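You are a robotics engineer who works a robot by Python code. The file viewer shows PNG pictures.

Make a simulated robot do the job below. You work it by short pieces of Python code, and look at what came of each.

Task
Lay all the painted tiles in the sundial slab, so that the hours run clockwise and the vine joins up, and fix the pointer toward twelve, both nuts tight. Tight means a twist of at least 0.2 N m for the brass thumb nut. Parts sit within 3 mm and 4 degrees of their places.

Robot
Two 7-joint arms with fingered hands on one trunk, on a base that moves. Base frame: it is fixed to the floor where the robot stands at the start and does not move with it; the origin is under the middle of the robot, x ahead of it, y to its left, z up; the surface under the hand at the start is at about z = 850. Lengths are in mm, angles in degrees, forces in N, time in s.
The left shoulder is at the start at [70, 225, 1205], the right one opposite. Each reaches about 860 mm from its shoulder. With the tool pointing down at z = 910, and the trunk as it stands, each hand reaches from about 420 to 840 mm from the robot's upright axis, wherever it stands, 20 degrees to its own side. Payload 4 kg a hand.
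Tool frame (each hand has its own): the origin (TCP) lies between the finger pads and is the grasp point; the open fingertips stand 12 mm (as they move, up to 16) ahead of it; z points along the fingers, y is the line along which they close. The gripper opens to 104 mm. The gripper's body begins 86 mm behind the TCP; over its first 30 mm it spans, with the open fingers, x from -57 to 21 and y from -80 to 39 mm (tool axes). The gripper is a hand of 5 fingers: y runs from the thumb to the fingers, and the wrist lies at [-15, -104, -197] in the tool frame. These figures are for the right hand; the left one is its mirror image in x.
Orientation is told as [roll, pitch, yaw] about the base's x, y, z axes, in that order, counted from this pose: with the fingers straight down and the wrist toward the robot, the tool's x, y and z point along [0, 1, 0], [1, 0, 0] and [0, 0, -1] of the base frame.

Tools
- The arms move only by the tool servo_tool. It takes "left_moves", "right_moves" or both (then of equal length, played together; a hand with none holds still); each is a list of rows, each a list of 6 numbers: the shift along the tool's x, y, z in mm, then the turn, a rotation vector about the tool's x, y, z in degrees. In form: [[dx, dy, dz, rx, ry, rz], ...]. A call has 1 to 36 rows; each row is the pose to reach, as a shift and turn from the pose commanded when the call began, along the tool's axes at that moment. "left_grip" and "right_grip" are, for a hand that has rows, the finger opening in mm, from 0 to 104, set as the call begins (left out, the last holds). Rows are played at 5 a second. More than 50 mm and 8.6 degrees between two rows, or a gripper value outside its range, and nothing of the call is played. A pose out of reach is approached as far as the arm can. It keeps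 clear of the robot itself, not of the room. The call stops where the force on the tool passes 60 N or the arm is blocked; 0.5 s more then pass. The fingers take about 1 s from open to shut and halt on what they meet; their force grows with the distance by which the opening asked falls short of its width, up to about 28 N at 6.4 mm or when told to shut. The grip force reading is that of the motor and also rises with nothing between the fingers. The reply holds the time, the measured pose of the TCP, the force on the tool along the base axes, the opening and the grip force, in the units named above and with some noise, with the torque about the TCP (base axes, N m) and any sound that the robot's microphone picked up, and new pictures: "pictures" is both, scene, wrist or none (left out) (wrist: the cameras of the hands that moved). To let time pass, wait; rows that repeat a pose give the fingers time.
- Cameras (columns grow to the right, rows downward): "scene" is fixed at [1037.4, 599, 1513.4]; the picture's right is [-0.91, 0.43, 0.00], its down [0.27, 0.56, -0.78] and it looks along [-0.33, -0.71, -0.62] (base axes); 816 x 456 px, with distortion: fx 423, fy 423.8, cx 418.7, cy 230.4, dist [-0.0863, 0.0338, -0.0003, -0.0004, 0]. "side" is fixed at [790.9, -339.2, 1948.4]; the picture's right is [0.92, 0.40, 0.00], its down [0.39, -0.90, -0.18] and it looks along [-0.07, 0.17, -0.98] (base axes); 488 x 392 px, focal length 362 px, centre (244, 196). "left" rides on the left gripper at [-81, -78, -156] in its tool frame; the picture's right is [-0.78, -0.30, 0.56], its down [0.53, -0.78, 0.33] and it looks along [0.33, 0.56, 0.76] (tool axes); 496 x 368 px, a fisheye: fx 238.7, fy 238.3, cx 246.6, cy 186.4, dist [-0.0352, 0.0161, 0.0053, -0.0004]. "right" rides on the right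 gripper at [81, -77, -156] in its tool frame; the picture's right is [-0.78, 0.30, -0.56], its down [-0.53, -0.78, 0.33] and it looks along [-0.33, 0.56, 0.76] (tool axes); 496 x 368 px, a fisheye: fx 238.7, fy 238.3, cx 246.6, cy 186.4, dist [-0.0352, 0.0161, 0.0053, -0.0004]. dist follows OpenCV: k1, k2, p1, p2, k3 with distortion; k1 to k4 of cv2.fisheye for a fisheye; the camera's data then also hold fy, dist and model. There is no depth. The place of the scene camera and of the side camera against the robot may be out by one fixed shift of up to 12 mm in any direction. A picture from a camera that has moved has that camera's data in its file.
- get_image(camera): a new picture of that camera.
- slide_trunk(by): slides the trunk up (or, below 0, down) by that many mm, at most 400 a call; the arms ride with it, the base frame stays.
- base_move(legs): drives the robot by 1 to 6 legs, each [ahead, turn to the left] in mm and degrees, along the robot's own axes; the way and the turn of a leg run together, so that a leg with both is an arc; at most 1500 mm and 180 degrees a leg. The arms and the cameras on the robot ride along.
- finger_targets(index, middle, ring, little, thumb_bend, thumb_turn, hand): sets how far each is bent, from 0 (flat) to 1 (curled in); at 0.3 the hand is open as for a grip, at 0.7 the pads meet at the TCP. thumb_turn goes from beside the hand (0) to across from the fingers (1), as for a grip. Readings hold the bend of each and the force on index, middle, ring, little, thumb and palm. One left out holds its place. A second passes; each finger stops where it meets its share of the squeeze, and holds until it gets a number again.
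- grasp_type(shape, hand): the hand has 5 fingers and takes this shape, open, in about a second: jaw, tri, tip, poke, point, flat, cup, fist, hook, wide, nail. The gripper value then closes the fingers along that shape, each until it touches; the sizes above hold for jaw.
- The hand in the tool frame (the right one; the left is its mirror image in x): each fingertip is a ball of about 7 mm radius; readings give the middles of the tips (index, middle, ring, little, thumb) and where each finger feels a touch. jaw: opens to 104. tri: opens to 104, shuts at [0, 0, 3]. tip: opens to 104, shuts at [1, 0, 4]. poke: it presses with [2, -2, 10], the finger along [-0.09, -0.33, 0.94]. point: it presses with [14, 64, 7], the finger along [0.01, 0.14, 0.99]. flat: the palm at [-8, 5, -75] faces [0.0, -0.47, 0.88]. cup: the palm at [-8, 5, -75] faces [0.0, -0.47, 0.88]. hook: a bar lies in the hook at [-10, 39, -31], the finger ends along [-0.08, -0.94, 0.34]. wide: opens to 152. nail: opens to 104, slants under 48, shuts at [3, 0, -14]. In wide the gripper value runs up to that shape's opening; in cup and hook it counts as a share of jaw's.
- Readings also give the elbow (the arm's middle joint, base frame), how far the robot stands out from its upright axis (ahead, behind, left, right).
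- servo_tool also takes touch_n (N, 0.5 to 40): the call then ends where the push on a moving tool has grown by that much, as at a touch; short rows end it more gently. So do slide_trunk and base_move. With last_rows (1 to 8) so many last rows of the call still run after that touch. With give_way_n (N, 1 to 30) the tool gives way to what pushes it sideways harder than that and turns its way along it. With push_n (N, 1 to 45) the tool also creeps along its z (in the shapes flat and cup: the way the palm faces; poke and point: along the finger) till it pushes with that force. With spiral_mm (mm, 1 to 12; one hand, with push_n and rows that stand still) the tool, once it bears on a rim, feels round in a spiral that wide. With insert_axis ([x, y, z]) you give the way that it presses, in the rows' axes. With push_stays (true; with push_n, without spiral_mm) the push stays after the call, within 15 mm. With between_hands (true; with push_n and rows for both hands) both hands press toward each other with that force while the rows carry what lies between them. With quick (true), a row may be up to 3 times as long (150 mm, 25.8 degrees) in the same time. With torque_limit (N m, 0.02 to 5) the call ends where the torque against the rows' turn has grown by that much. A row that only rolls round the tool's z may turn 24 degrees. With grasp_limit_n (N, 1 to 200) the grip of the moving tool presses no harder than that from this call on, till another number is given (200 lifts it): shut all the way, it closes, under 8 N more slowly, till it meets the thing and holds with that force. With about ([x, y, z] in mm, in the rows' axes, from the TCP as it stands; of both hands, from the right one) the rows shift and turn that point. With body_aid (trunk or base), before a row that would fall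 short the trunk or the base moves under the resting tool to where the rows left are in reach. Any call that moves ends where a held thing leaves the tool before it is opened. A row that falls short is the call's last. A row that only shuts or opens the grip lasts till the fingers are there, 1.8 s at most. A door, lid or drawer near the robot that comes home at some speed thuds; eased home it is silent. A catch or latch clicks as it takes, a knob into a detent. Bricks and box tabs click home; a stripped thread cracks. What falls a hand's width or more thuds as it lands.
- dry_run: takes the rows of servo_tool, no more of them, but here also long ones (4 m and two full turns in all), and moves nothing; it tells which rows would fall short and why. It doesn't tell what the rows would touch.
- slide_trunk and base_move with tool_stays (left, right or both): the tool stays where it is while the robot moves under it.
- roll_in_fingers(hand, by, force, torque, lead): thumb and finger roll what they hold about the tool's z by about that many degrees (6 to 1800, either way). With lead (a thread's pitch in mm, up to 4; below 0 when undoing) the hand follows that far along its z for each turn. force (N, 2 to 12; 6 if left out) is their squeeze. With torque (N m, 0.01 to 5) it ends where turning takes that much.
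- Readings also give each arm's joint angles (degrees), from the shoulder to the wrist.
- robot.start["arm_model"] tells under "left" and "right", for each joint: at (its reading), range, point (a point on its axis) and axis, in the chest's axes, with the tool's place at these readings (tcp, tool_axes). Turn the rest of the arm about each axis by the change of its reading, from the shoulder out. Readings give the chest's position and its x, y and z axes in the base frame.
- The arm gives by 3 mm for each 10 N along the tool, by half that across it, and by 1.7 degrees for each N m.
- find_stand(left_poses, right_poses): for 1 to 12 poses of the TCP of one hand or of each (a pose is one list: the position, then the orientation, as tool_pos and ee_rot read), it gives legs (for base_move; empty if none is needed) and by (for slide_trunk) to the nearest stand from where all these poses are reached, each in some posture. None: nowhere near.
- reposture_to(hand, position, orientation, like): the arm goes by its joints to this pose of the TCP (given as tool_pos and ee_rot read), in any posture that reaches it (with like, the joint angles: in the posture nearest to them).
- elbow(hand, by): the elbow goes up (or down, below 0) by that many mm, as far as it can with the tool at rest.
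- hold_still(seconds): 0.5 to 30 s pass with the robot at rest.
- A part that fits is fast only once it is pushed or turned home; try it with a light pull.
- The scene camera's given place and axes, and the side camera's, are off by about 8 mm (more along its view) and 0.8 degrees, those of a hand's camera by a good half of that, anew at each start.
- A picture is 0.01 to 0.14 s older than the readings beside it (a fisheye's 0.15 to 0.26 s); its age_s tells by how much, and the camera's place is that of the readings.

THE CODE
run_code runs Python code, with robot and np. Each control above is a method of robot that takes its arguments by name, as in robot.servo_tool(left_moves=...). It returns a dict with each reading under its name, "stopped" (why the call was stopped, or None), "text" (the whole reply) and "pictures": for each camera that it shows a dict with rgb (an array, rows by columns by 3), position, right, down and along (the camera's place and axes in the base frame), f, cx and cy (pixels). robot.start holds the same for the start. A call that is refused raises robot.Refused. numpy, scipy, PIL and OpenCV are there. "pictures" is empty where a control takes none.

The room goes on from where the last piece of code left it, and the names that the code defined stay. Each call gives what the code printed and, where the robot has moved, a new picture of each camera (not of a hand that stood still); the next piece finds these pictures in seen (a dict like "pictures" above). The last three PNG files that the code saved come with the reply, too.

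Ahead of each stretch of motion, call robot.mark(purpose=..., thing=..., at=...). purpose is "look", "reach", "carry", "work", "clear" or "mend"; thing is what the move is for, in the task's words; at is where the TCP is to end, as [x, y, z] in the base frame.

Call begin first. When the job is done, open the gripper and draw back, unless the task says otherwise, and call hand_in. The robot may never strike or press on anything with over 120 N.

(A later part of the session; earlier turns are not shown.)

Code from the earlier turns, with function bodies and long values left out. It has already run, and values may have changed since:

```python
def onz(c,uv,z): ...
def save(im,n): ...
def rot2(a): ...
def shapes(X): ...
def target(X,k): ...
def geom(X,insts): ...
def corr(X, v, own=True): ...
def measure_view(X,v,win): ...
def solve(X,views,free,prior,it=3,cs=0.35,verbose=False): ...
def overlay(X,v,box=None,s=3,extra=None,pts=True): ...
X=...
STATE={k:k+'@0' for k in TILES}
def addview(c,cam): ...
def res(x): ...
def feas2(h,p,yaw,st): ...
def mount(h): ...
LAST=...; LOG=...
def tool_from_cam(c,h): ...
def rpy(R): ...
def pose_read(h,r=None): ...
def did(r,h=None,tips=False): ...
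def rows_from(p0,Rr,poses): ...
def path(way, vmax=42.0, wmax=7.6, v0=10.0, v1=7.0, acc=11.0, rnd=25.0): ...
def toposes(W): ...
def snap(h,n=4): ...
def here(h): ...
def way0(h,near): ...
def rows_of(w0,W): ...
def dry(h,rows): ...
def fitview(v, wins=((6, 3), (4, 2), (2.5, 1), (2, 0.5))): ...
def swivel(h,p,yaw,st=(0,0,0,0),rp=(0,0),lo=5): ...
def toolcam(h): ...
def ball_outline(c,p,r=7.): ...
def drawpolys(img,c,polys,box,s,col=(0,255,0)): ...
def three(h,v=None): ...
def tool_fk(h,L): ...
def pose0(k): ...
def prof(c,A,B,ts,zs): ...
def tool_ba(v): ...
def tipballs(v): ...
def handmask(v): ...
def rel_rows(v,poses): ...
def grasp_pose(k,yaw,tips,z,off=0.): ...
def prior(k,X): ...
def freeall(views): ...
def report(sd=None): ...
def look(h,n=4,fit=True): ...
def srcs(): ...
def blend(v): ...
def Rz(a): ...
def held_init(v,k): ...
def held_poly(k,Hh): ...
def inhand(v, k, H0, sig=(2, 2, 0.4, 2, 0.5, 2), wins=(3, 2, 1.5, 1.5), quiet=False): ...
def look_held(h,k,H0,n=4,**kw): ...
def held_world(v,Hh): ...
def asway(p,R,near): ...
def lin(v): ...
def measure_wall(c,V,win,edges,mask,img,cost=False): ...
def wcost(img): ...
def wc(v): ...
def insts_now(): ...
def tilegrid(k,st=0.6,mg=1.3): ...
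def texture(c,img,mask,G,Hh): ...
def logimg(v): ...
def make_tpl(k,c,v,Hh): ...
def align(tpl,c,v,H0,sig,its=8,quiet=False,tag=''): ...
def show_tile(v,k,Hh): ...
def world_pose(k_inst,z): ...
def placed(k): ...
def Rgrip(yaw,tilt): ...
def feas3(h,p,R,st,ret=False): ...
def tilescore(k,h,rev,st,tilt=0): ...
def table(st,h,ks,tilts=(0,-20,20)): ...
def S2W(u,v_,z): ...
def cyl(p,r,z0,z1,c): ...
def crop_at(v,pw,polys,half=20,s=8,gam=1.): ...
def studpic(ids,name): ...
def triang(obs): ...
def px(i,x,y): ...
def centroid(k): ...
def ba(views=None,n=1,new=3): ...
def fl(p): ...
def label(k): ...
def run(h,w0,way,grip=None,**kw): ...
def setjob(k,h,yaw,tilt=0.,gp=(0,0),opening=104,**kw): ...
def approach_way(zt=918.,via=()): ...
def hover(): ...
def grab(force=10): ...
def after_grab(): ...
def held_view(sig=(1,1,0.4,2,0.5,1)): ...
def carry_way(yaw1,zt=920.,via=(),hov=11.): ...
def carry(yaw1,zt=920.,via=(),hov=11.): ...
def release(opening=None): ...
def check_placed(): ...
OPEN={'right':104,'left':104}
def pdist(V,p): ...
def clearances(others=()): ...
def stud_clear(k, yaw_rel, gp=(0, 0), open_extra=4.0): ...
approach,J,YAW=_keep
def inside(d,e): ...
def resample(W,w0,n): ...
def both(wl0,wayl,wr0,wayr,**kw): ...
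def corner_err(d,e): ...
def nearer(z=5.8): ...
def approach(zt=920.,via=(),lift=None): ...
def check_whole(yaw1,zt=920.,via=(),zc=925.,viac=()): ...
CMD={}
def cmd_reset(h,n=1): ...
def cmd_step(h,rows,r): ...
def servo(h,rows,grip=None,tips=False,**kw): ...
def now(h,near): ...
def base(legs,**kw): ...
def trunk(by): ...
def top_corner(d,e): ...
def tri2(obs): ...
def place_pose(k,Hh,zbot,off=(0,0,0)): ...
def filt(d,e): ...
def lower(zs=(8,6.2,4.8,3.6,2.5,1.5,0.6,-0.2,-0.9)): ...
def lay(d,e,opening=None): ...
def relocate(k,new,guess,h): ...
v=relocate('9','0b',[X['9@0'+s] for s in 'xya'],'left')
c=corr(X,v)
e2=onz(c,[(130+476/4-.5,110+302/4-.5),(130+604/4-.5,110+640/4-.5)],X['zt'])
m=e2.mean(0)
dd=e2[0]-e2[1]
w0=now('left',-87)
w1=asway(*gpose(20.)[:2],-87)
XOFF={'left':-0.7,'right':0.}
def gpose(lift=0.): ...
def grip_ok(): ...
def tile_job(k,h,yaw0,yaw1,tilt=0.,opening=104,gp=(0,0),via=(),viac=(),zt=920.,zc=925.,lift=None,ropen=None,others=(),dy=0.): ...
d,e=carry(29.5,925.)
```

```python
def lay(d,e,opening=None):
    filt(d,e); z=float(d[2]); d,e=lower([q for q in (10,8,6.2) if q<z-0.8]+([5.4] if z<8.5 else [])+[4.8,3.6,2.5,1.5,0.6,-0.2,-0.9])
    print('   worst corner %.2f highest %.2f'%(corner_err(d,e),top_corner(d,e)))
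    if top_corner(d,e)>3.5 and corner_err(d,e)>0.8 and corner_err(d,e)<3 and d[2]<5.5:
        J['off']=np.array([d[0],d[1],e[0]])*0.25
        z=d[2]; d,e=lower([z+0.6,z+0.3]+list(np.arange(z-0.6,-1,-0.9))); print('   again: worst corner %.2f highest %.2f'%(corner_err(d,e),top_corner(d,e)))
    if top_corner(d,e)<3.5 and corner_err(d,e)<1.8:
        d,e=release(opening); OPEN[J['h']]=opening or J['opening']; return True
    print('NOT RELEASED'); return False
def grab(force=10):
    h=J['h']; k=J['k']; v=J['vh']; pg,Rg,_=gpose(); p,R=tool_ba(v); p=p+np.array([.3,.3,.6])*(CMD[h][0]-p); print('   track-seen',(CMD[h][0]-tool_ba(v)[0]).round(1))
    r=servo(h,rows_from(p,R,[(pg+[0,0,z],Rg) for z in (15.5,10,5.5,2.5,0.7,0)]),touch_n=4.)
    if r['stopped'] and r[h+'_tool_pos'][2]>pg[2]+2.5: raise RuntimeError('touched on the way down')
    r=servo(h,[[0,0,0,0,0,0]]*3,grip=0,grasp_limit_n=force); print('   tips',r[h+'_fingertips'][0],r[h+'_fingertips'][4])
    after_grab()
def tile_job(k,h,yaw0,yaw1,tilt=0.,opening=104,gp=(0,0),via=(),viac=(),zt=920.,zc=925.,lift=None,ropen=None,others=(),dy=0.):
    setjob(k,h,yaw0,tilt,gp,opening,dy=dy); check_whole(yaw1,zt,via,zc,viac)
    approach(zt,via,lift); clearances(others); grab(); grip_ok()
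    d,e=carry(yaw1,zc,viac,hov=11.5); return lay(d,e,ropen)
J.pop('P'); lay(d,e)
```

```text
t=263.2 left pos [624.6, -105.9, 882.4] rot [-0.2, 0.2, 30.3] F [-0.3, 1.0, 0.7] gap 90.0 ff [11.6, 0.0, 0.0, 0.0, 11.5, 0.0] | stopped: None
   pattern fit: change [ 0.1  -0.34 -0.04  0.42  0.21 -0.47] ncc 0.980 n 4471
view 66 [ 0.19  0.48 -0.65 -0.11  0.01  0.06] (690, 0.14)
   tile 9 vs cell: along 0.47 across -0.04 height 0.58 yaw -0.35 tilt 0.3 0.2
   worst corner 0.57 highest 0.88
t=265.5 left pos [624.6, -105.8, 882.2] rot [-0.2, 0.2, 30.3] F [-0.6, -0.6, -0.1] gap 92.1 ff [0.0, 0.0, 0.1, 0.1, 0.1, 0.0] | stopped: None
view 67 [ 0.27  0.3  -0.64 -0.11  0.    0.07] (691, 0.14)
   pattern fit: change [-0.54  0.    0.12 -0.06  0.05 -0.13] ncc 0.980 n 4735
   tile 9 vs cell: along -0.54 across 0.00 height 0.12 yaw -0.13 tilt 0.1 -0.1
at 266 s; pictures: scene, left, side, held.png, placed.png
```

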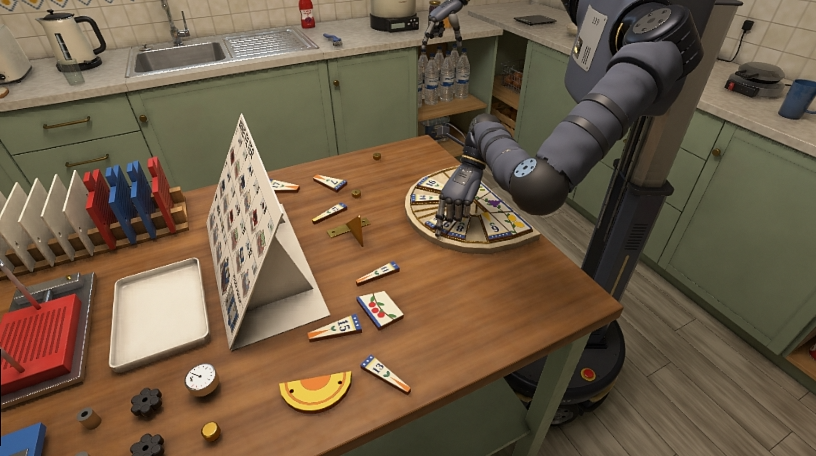

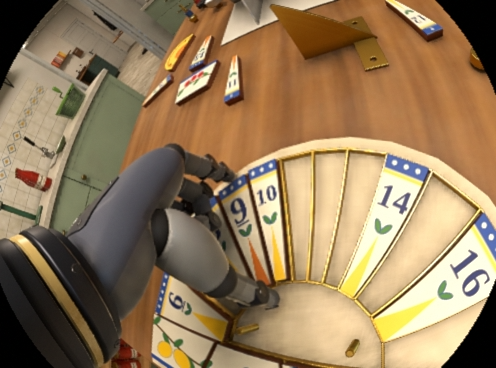

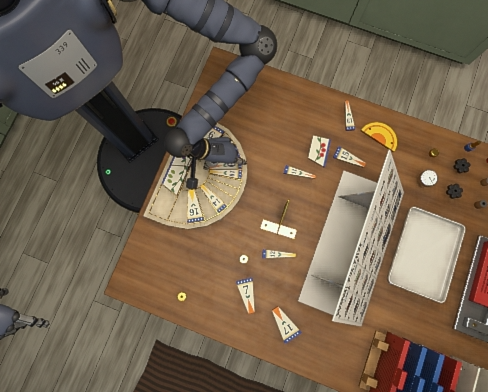

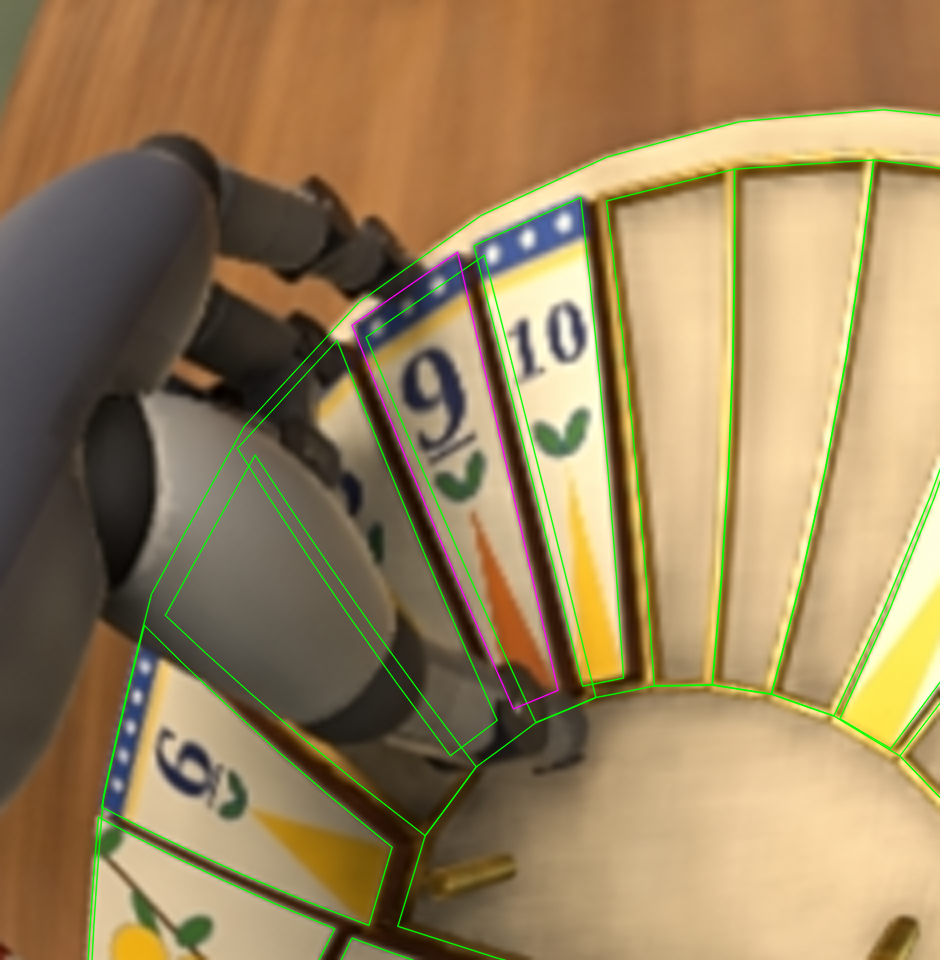

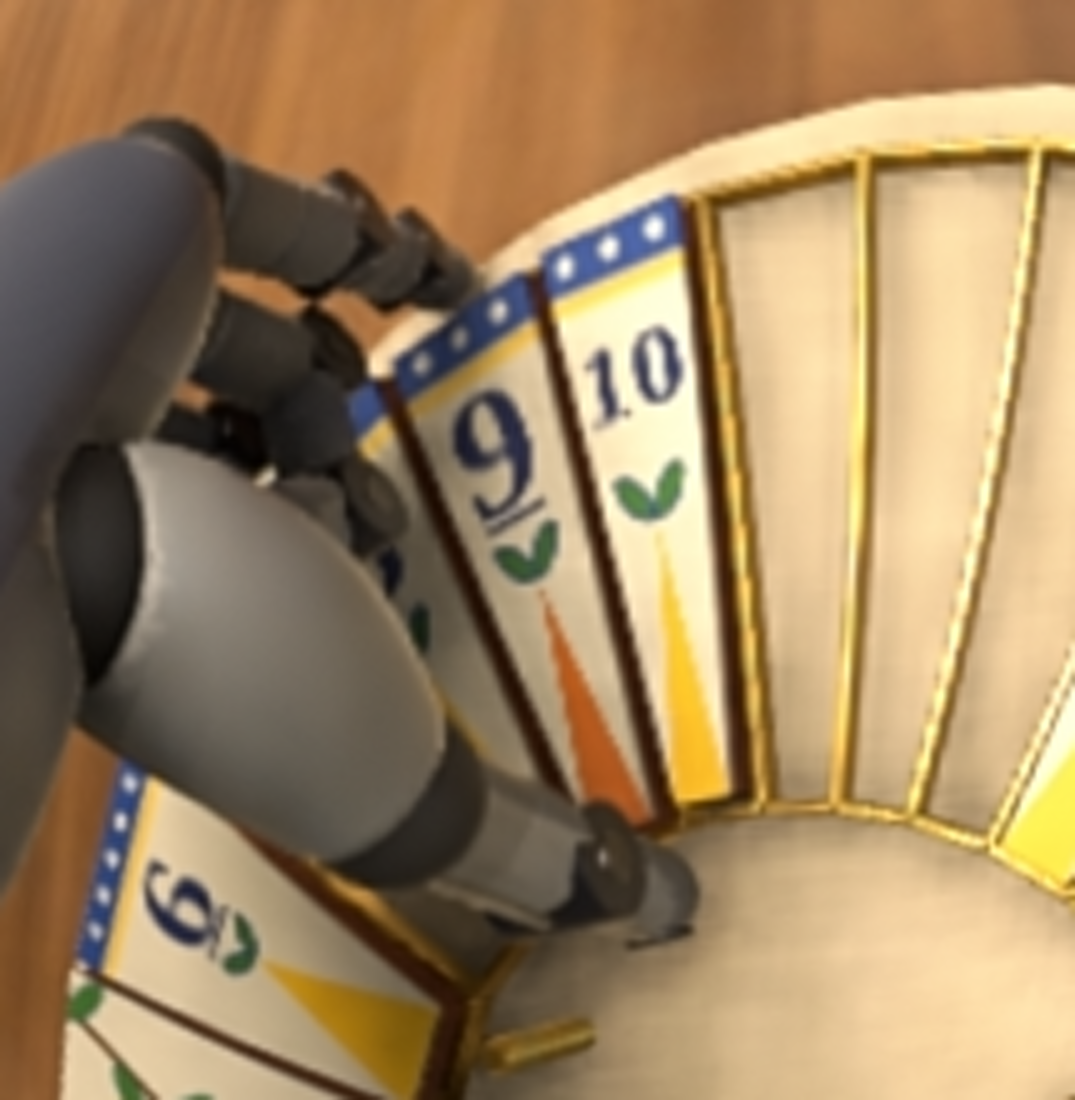

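```python
import inspect
from PIL import Image
for c in ('scene','side'):
    r=robot.get_image(camera=c); im=r['pictures'][c]['rgb']
    Image.fromarray(im).resize((im.shape[1]*2,im.shape[0]*2),Image.LANCZOS).save(f'/tmp/{c}_now.png')
print(r['text'][:1500])
import os; print(os.getcwd())
```

```text
taken
/workdir/runs/start0
at 270 s; pictures: scene_now.png, side_now.png
```

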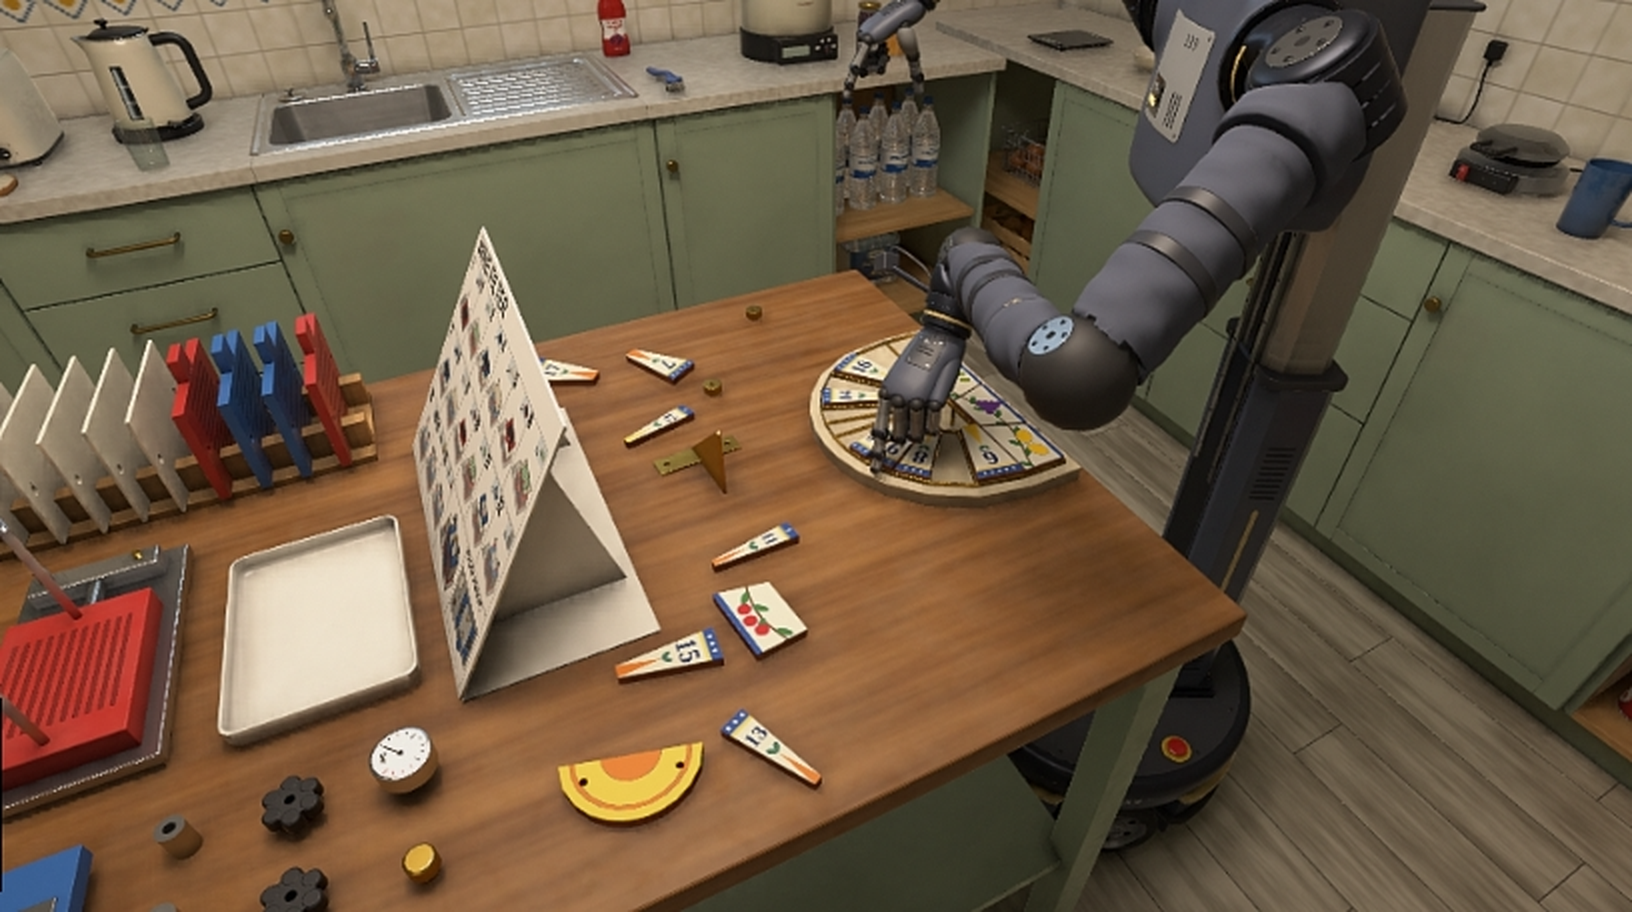

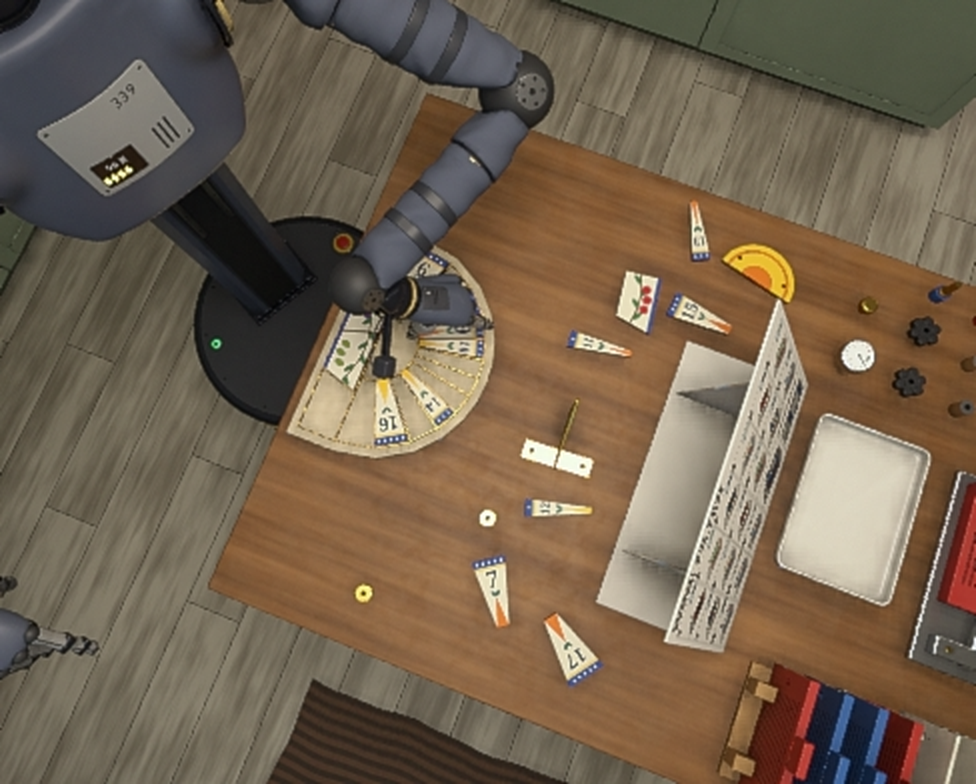

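```python
print({k:(v if np.isscalar(v) or isinstance(v,tuple) else type(v)) for k,v in J.items()})
for k in ['13','cherry','11','15','12','7','17','sun']:
    print(k,pose0(k).round(1),np.round(target(X,k),1))
print(STATE)
print(now('left',YAW['left']),YAW,OPEN)
st=(182.5,-79.3,-25.9,100)
print(LOG[-1].keys())
Jsave=dict(J)
setjob('13','left',pose0('13')[2],0.,(0,0),104,dy=0)
w0,way=approach_way(920.,()); print(w0,np.round(way,1))
check_whole(-13.)
```

```text
{'k': '9', 'h': 'left', 'tilt': 0.0, 'gp': <class 'numpy.ndarray'>, 'opening': 104, 'a0': np.float64(-86.40709444306451), 'yaw0': np.float64(-86.40709444306451), 'vh': <class 'dict'>, 'Hg': (array([-0.86967104,  0.44251658,  3.10404294]), array([[-0.00277209,  0.9999781 ,  0.00358143],
       [ 0.99997528,  0.00284343, -0.00185577],
       [-0.00186831,  0.00364011, -0.99999789]])), 'H': (array([-1.20955091,  0.54622253,  3.13922505]), array([[-0.01101217,  0.99992083, -0.0037106 ],
       [ 0.99991802,  0.01108349,  0.00179103],
       [ 0.00182922, -0.00362695, -0.99999801]])), 'vg': <class 'dict'>, 'v': <class 'dict'>, 'off': <class 'numpy.ndarray'>, 'P': <class 'numpy.ndarray'>, 'Hp': (array([-1.16252225, -0.51991352,  3.30148407]), array([[-0.00703057,  0.99994775,  0.00103425],
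       [ 0.9999292 ,  0.00706373, -0.00334692],
       [-0.00332783,  0.00093727, -1.00002364]]))}
13 [913.2 201.6 -61.9] [ 636.4 -191.2  -13.8]
cherry [ 869.5   57.5 -170.7] [ 500.8 -287.1    2.1]
11 [ 842.3  -34.5 -171.6] [ 638.9 -149.8    7.3]
15 [967.7  70.5 177. ] [ 612.9 -236.6  -39.9]
12 [ 877.1 -288.6 -159.2] [ 639.6 -170.2   -3.1]
7 [ 838.8 -434.8  126.3] [580.4 -65.6  61.2]
17 [ 965.  -463.1  -34.7] [ 551.1 -273.3  -77.2]
sun [1032.   186.9   77.7] [ 557.8 -163.     2.1]
{'6': '6@1', '7': '7@0', '8': '8@1', '9': '9@1', '10': '10@1', '11': '11@0', '12': '12@0', '13': '13@0', '14': '14@1', '15': '15@0', '16': '16@1', '17': '17@0', 'lemon': 'lemon@1', 'grape': 'grape@1', 'olive': 'olive@1', 'cherry': 'cherry@0', 'sun': 'sun@0'}
[ 624.41960777 -106.1191386   881.91823931   -0.11303383    0.19617837   30.17446513] {'right': -10.899999999999999, 'left': np.float64(30.125902396117624)} {'right': 104, 'left': 104}
dict_keys(['stopped', 'text', 't', 'left_tool_pos', 'left_ee_rot', 'left_ft_force', 'left_mean force', 'left_moment', 'left_finger_gap', 'left_grip_force', 'left_shape', 'left_bend', 'left_finger forces', 'left_fingertips', 'left_joint angles', 'left_elbow', 'right_tool_pos', 'right_ee_rot', 'right_ft_force', 'right_mean force', 'right_moment', 'right_finger_gap', 'right_grip_force', 'right_shape', 'right_bend', 'right_finger forces', 'right_fingertips', 'right_joint angles', 'right_elbow', "left joints allow a turn about the tool's z of", 'trunk travel left (down, up)', 'robot x, y, heading', 'stands out', 'chest position', 'chest axes'])
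[ 624.41960777 -106.1191386   881.91823931   -0.11303383    0.19617837   30.17446513] [[ 624.4 -106.1  920.    -0.1    0.2   30.2]
 [ 913.9  201.9  912.     0.     0.   -61.9]
 [ 913.9  201.9  880.7    0.     0.   -61.9]]
at 272 s; pictures: scene, side
```

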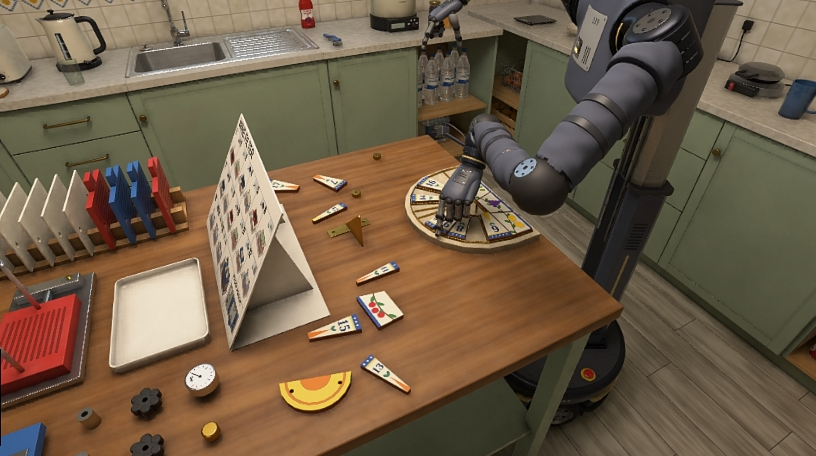

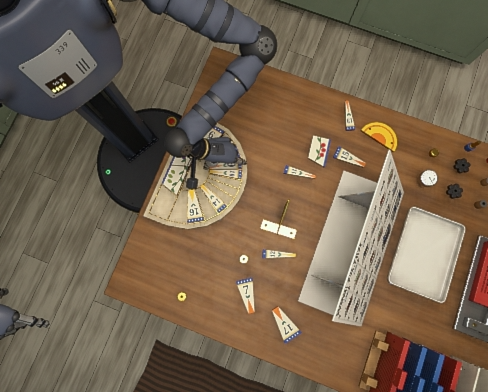

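```python
J.update(Jsave)
ok=tile_job('13','left',pose0('13')[2],-13.); print(ok)
```

```text
t=278.2 left pos [912.6, 202.6, 881.2] rot [0.0, 0.0, -62.0] F [-0.5, 0.1, -0.5] gap 91.8 ff [0.1, 0.1, 0.1, 0.0, 0.1, 0.0] | stopped: None
   rows 18 q [55.5, 61.6, -80.9, 38.1, 139.2, -53.3, -84.9] elbow [597.1, 277.9, 1209.6]
view 68 [-0.3  -0.49 -0.22  0.02 -0.02 -0.07] (235, 0.14)
   hover: tile [913.21 201.7  -61.94] moved [ 0.01  0.06 -0.03] good edge pts 73 of 73 to go [ 1.41  0.95 20.65]
   tips [-0.4 58.7  2.8] [  0.7 -59.2   1.4] clearance index/thumb {'13': (np.float64(3.8), np.float64(3.0))} ball z 857.9 859.3
   track-seen [ 1.3  0.  -0.5]
t=282.4 left pos [914.7, 202.0, 861.2] rot [0.0, 0.1, -62.0] F [0.3, -0.5, 0.9] gap 91.8 ff [0.0, 0.1, 0.0, 0.0, 0.1, 0.0] | stopped: None
t=284.1 left pos [913.7, 201.4, 861.2] rot [0.0, 0.0, -62.0] F [0.0, 0.0, 1.1] gap 91.7 ff [11.1, 0.0, 0.1, 0.1, 11.1, 0.1] | stopped: None
   tips [-0.5, 53.7, 4.8] [-0.2, -54.1, 3.7]
view 69 [-1.32  0.04 -1.17 -0.07  0.18  0.09] (168, 0.14)
   pattern fit: change [ 0.41 -0.08  0.45  0.25  0.17  0.1 ] ncc 0.984 n 3580
   in hand [-0.58 -0.06  2.12]
   tips below the top by 1.28, off line by -0.12
t=289.1 left pos [636.8, -191.2, 893.3] rot [-0.3, -0.5, -14.1] F [-0.3, -0.5, -0.1] gap 91.8 ff [10.6, 0.1, 0.0, 0.1, 10.8, 0.0] | stopped: None
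   rows 18 q [52.9, 34.7, -90.5, 115.0, 15.8, -87.6, 97.5] elbow [621.4, 147.6, 1134.5]
   pattern fit: change [-0.37 -0.18 -0.18  0.09  0.61  0.12] ncc 0.979 n 3615
view 70 [ 0.03 -0.06  0.38  0.04  0.05 -0.05] (559, 0.17)
   tile 13 vs cell: along -0.28 across -0.99 height 11.69 yaw 0.03 tilt 0.4 0.0
t=294.2 left pos [637.1, -191.4, 882.5] rot [-0.4, -0.7, -14.0] F [0.3, -0.7, 1.3] gap 91.8 ff [10.3, 0.0, 0.0, 0.1, 11.5, 0.0] | stopped: stopped in row 10 (left hand): the force on the tool changed by as much as was asked; the commanded pose now lies on the row's line, as far along as the tool got
   pattern fit: change [-0.86 -0.17 -0.21  0.41  0.85  0.05] ncc 0.982 n 3618
view 71 [-0.44  0.33  0.03 -0.04 -0.09  0.03] (556, 0.16)
   tile 13 vs cell: along -0.88 across -0.29 height 1.39 yaw -0.07 tilt 0.3 0.2
   worst corner 0.89 highest 1.67
t=300.2 left pos [637.4, -191.5, 882.1] rot [-0.5, -0.8, -14.0] F [0.3, -0.3, 0.8] gap 97.1 ff [0.1, 0.1, 0.1, 0.0, 0.1, 0.0] | stopped: None
view 72 [-0.5   0.19 -0.03 -0.02 -0.08  0.02] (556, 0.15)
   pattern fit: change [ 0.09  0.73 -0.49  0.31 -0.14 -0.42] ncc 0.983 n 3879
   tile 13 vs cell: along 0.09 across 0.73 height -0.49 yaw -0.42 tilt -0.1 0.3
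True
at 301 s; pictures: scene, left, side, hover.png, held.png, placed.png
```

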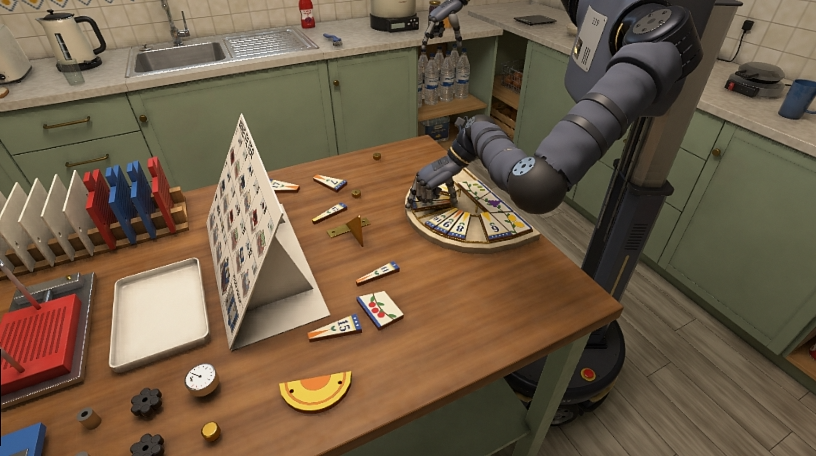

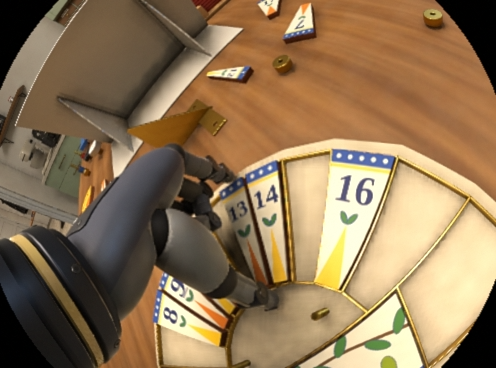

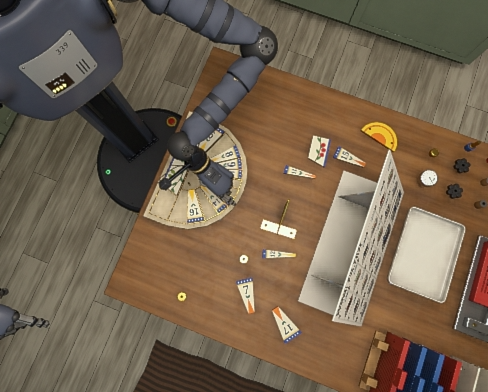

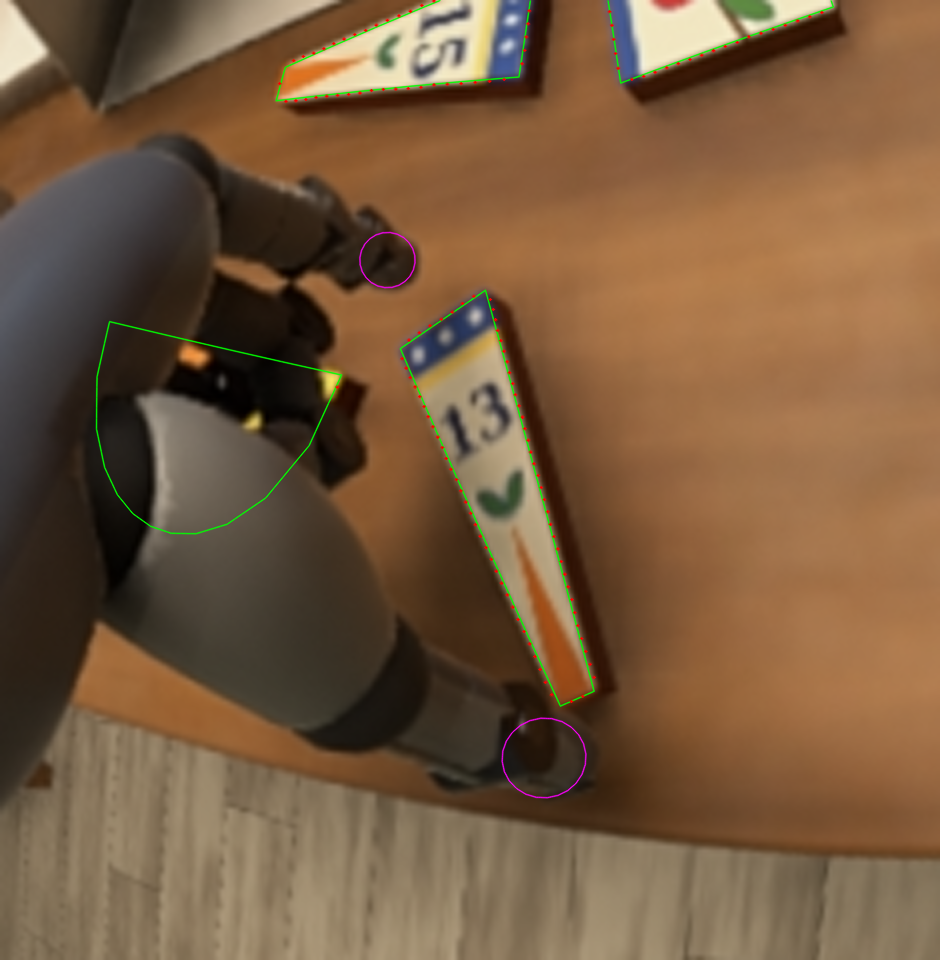

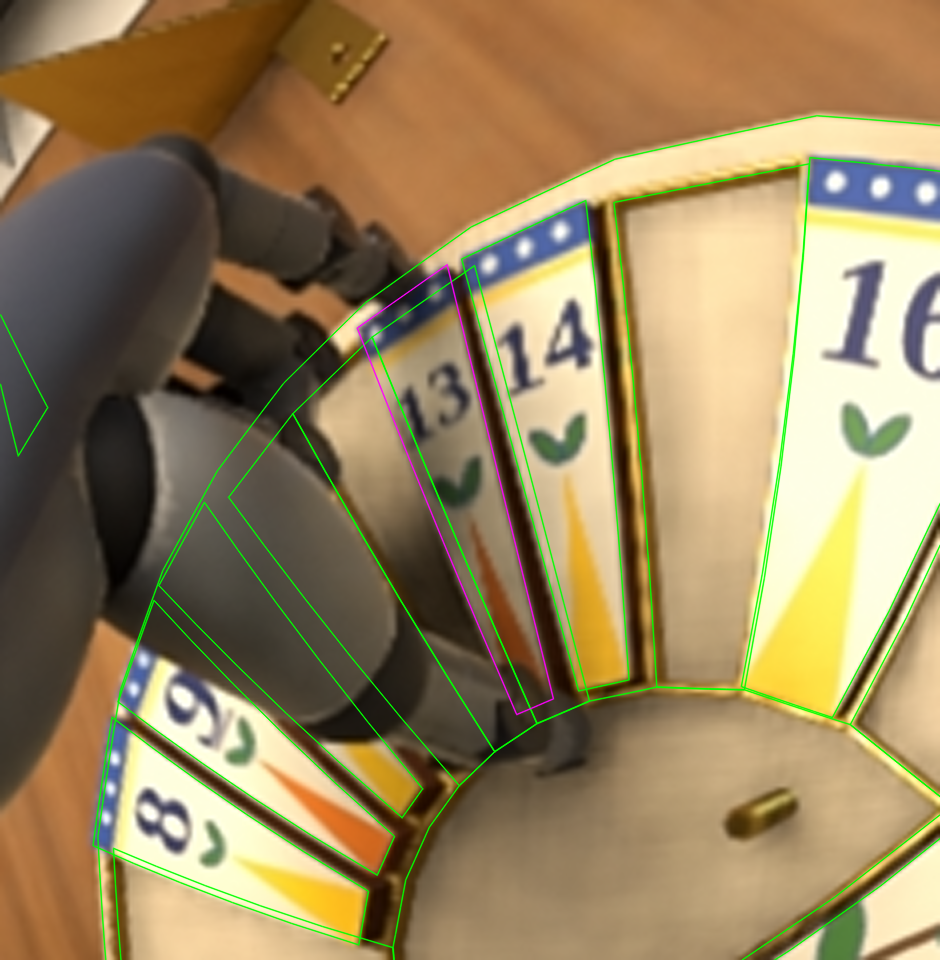

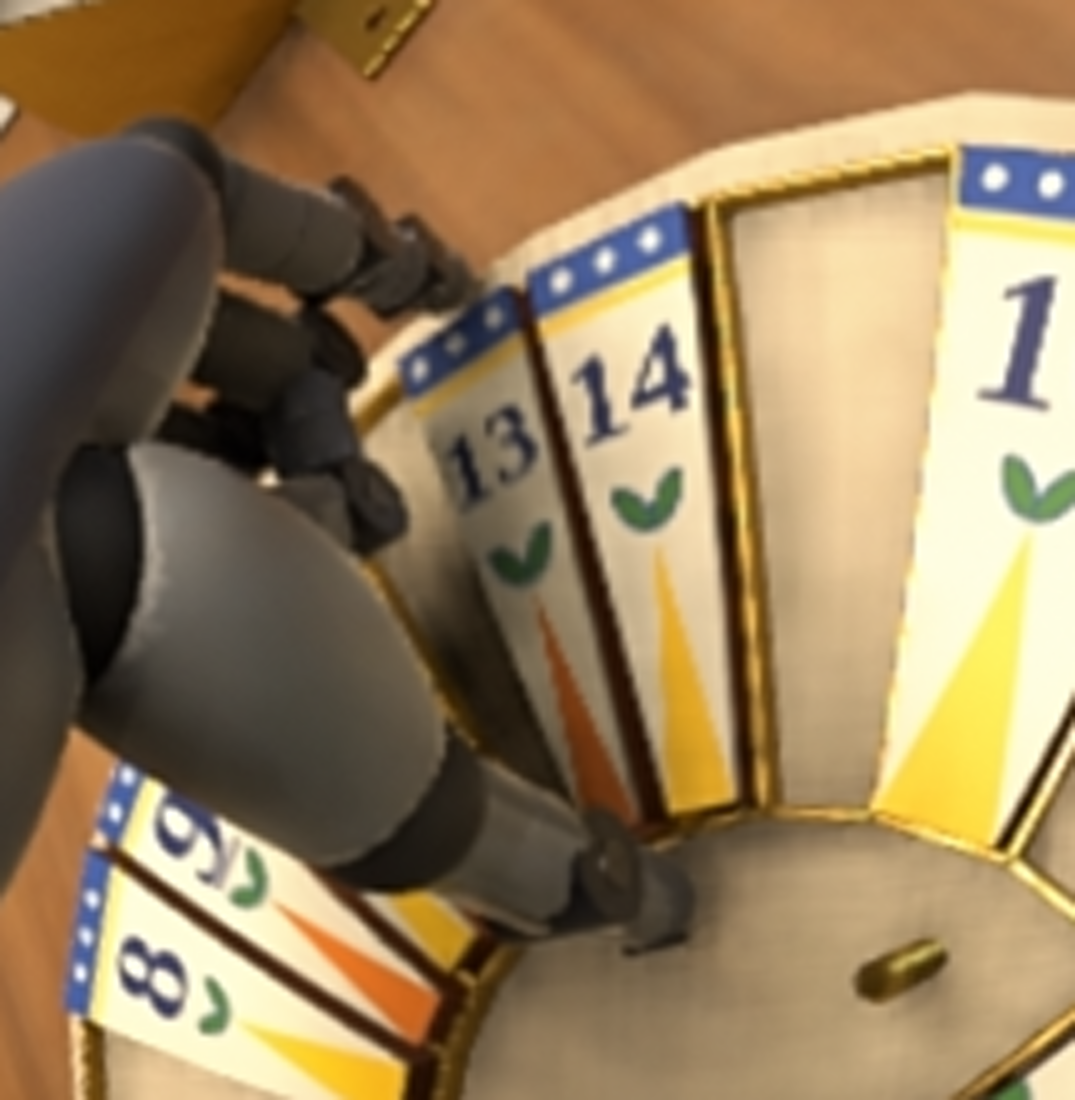

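```python
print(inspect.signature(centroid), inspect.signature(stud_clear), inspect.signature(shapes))
G=geom(X,['cherry@0','15@0','11@0','sun@0'])
for k in G: print(k,np.round(G[k],1).tolist() if k!='sun@0' else '')
a=pose0('cherry'); V=G['cherry@0'][:,:2]; loc=(V-a[:2])@rot2(a[2]); print(loc.round(1))
try: print(centroid(loc))
except Exception as e: print(e)
Jsave=dict(J)
for gp in [(0,0)]:
    setjob('cherry','left',pose0('cherry')[2]+180,0.,gp,64,dy=0)
    pg,Rg,_=gpose(); print(pg)
    for nm,t,r in (('index',[0,39,4],6.5),('thumb',[0,-39.5,3],7.6)):
        q=pg+Rg@np.array(t); print(nm,q.round(1),{k:round(pdist(G[k],q)-r,1) for k in G})
    w0,way=approach_way(920.,()); print(np.round(way,1))
    try: check_whole(-177.9)
    except Exception as e: print(e)
J.update(Jsave)
```

```text
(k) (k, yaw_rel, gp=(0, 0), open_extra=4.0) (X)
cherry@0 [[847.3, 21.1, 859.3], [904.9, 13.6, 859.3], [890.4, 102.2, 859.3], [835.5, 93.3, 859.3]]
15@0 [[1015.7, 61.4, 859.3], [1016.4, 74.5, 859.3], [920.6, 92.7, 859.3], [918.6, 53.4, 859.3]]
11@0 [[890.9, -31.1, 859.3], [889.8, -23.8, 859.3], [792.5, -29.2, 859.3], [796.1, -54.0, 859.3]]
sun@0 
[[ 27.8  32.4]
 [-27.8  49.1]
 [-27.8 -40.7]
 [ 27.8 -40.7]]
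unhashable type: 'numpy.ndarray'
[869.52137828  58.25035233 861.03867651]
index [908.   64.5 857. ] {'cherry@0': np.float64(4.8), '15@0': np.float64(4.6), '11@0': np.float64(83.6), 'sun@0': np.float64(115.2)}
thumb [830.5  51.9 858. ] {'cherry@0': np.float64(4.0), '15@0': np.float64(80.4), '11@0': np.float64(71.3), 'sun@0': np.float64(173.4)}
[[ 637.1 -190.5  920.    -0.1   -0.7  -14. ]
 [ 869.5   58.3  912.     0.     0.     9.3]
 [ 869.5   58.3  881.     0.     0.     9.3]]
at 303 s; pictures: scene, side
```

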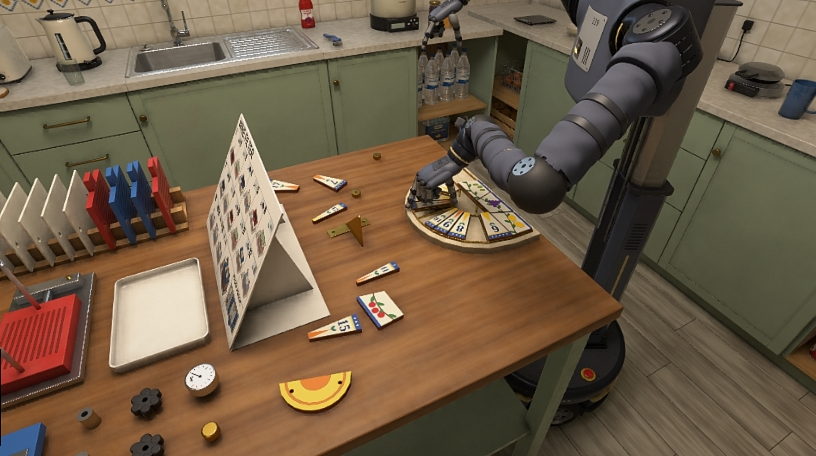

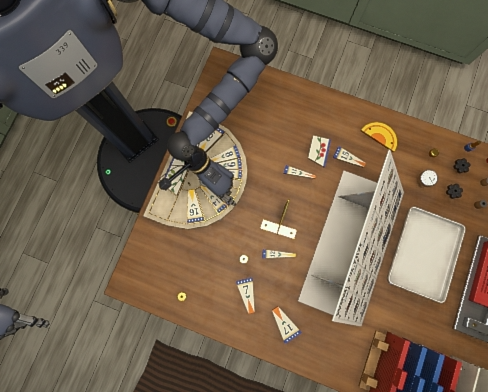

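```python
ok=tile_job('cherry','left',pose0('cherry')[2]+180,-177.9,opening=64,others=('15',)); print(ok)
```

```text
t=306.2 left pos [637.4, -190.0, 902.0] rot [-0.5, -0.9, -14.0] F [0.3, 0.3, 0.3] gap 97.1 ff [0.1, 0.1, 0.0, 0.1, 0.0, 0.0] | stopped: None
t=309.6 left pos [869.6, 58.5, 881.6] rot [0.4, 0.0, 9.3] F [-0.1, -0.6, 0.8] gap 64.9 ff [0.0, 0.0, 0.0, 0.0, 0.0, 0.1] | stopped: None
   rows 14 q [54.4, 61.9, -82.2, 90.3, 31.7, -57.5, 85.9] elbow [593.1, 282.0, 1209.0]
view 73 [-0.69 -0.29  0.08 -0.07  0.06  0.1 ] (217, 0.16)
   hover: tile [ 869.5    57.51 -170.76] moved [-0.03 -0.03 -0.01] good edge pts 64 of 66 to go [-0.85 -0.01 21.02]
   tips [ 0.  39.2  3.3] [ -0.3 -40.3   2.9] clearance index/thumb {'cherry': (np.float64(5.0), np.float64(4.8)), '15': (np.float64(4.5), np.float64(81.2))} ball z 857.7 858.1
   track-seen [ 0.3 -0.5 -0.6]
t=313.8 left pos [869.7, 58.2, 861.1] rot [-0.3, -0.3, 9.3] F [-0.4, 0.5, 1.1] gap 64.6 ff [1.0, 0.1, 0.0, 0.0, 0.1, 0.0] | stopped: None
t=315.2 left pos [869.3, 58.5, 863.3] rot [-0.3, -0.3, 9.4] F [-0.4, -0.1, 1.8] gap 51.7 ff [9.2, 0.0, 0.0, 0.0, 9.1, 0.0] | stopped: None
   tips [-1.0, 32.5, 4.0] [0.1, -32.8, 2.8]
view 74 [ 0.83  0.75  0.2   0.12 -0.06 -0.07] (168, 0.13)
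   pattern fit: change [ 0.2   0.46  0.78  0.12 -0.35 -0.31] ncc 0.992 n 8412
   in hand [-1.44  0.36  1.71]
   tips below the top by 1.70, off line by -0.74
DRY: left hand would fall short: row 28, 29, 30, 31 (row 28: joint 6, 7 at its end (1 is at the shoulder); short by 6.0 mm and 139.0 degrees; another posture of the arm reaches the last pose; with body_aid the robot looks for a place from which the rows are in reach)
left fingertips at the last pose, as now bent (base frame): [[468.0, -290.0, 889.0], [505.0, -298.0, 951.0], [509.0, -314.0, 957.0], [509.0, -326.0, 963.0], [534.0, -288.0, 890.0]]
Traceback (most recent call last):
  File "code73", line 1, in <module>
    ok=tile_job('cherry','left',pose0('cherry')[2]+180,-177.9,opening=64,others=('15',)); print(ok)
  File "code66", line 20, in tile_job
    d,e=carry(yaw1,zc,viac,hov=11.5); return lay(d,e,ropen)
        ~~~~~^^^^^^^^^^^^^^^^^^^^^^^
RuntimeError: not in reach
at 316 s; pictures: scene, left, side, hover.png
```

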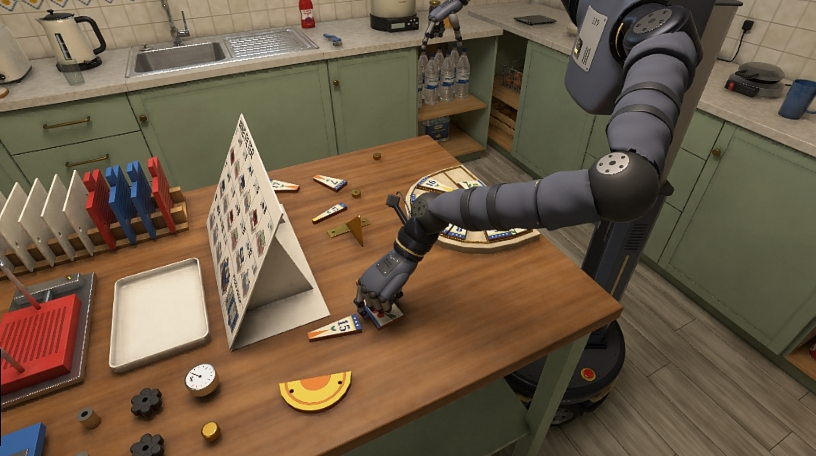

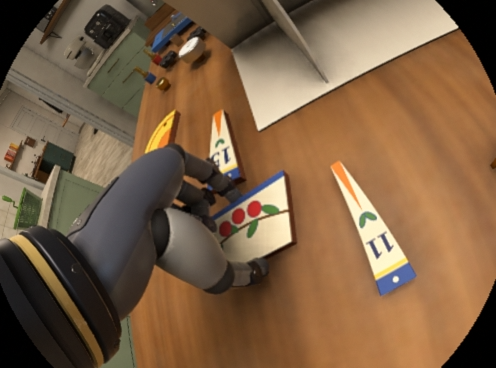

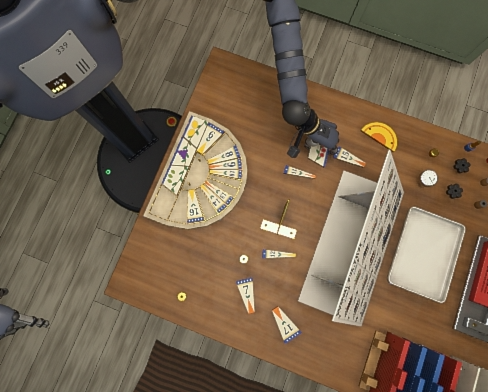

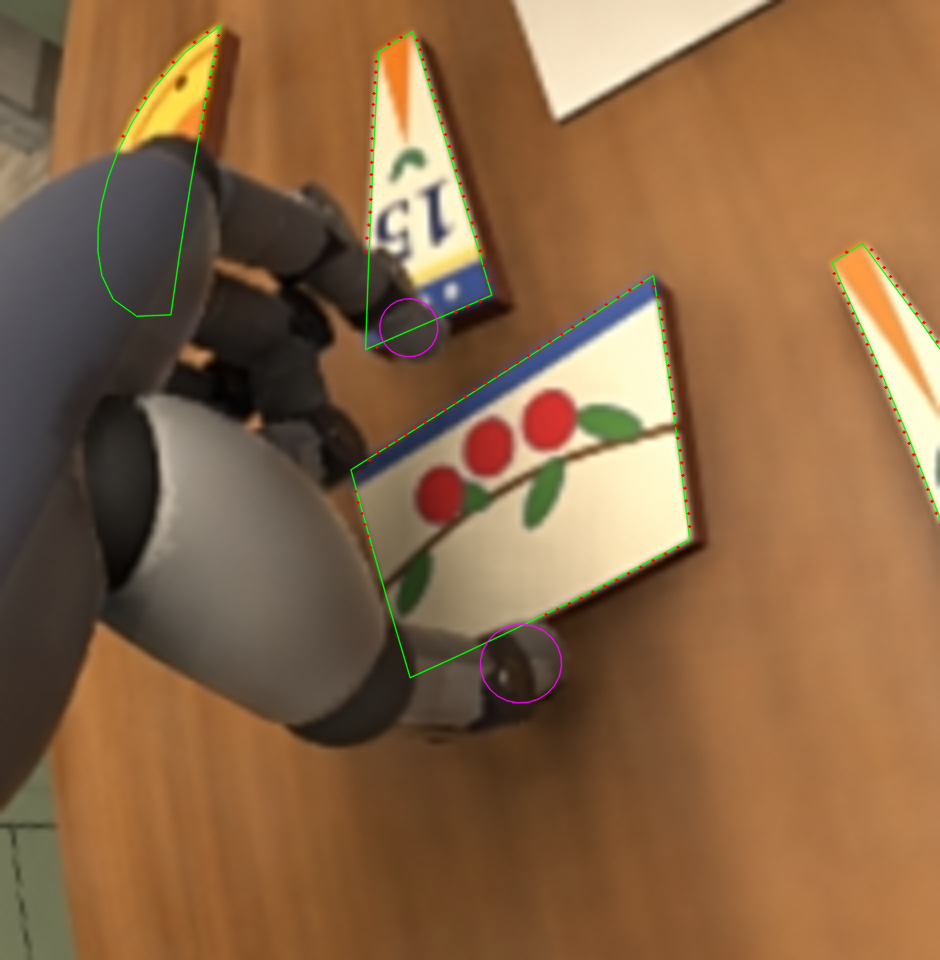

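```python
class _Dry(Exception): pass
import io,contextlib
def try_carry(yaw1,zc=925.,via=(),verbose=False):
    global servo
    s0=servo; Jk=dict(J); Y=dict(YAW); m0=robot.mark
    def fake(h,rows,*a,**k): raise _Dry(len(rows))
    servo=fake
    buf=io.StringIO()
    try:
        with contextlib.redirect_stdout(buf): carry(yaw1,zc,via,hov=11.5)
    except _Dry as e: res='ok %s rows'%e
    except RuntimeError as e: res=buf.getvalue()[:200]
    finally: servo=s0; J.clear(); J.update(Jk); YAW.update(Y)
    return res
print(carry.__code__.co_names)
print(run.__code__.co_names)
for via in [(),[(685,-114,925,.65)],[(685,-114,925,.35)],[(700,-60,925,.5),(600,-230,925,.9)]]:
    print(via,try_carry(-177.9,925.,via))
```

```text
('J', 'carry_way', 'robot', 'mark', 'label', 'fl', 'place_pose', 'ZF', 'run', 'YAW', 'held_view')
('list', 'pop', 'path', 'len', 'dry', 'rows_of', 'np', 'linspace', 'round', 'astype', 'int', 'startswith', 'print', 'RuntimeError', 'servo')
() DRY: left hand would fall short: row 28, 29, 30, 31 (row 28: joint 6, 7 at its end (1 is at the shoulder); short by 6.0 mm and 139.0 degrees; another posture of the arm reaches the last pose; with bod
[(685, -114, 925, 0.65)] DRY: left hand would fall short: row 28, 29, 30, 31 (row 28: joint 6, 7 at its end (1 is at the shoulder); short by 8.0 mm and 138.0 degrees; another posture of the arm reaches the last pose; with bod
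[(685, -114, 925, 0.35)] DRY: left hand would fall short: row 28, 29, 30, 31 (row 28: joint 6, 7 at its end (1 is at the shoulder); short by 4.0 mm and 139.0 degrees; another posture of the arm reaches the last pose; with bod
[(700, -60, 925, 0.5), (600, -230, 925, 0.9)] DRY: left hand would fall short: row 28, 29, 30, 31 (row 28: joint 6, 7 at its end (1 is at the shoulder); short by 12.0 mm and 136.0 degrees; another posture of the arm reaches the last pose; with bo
at 317 s; pictures: scene, side
```

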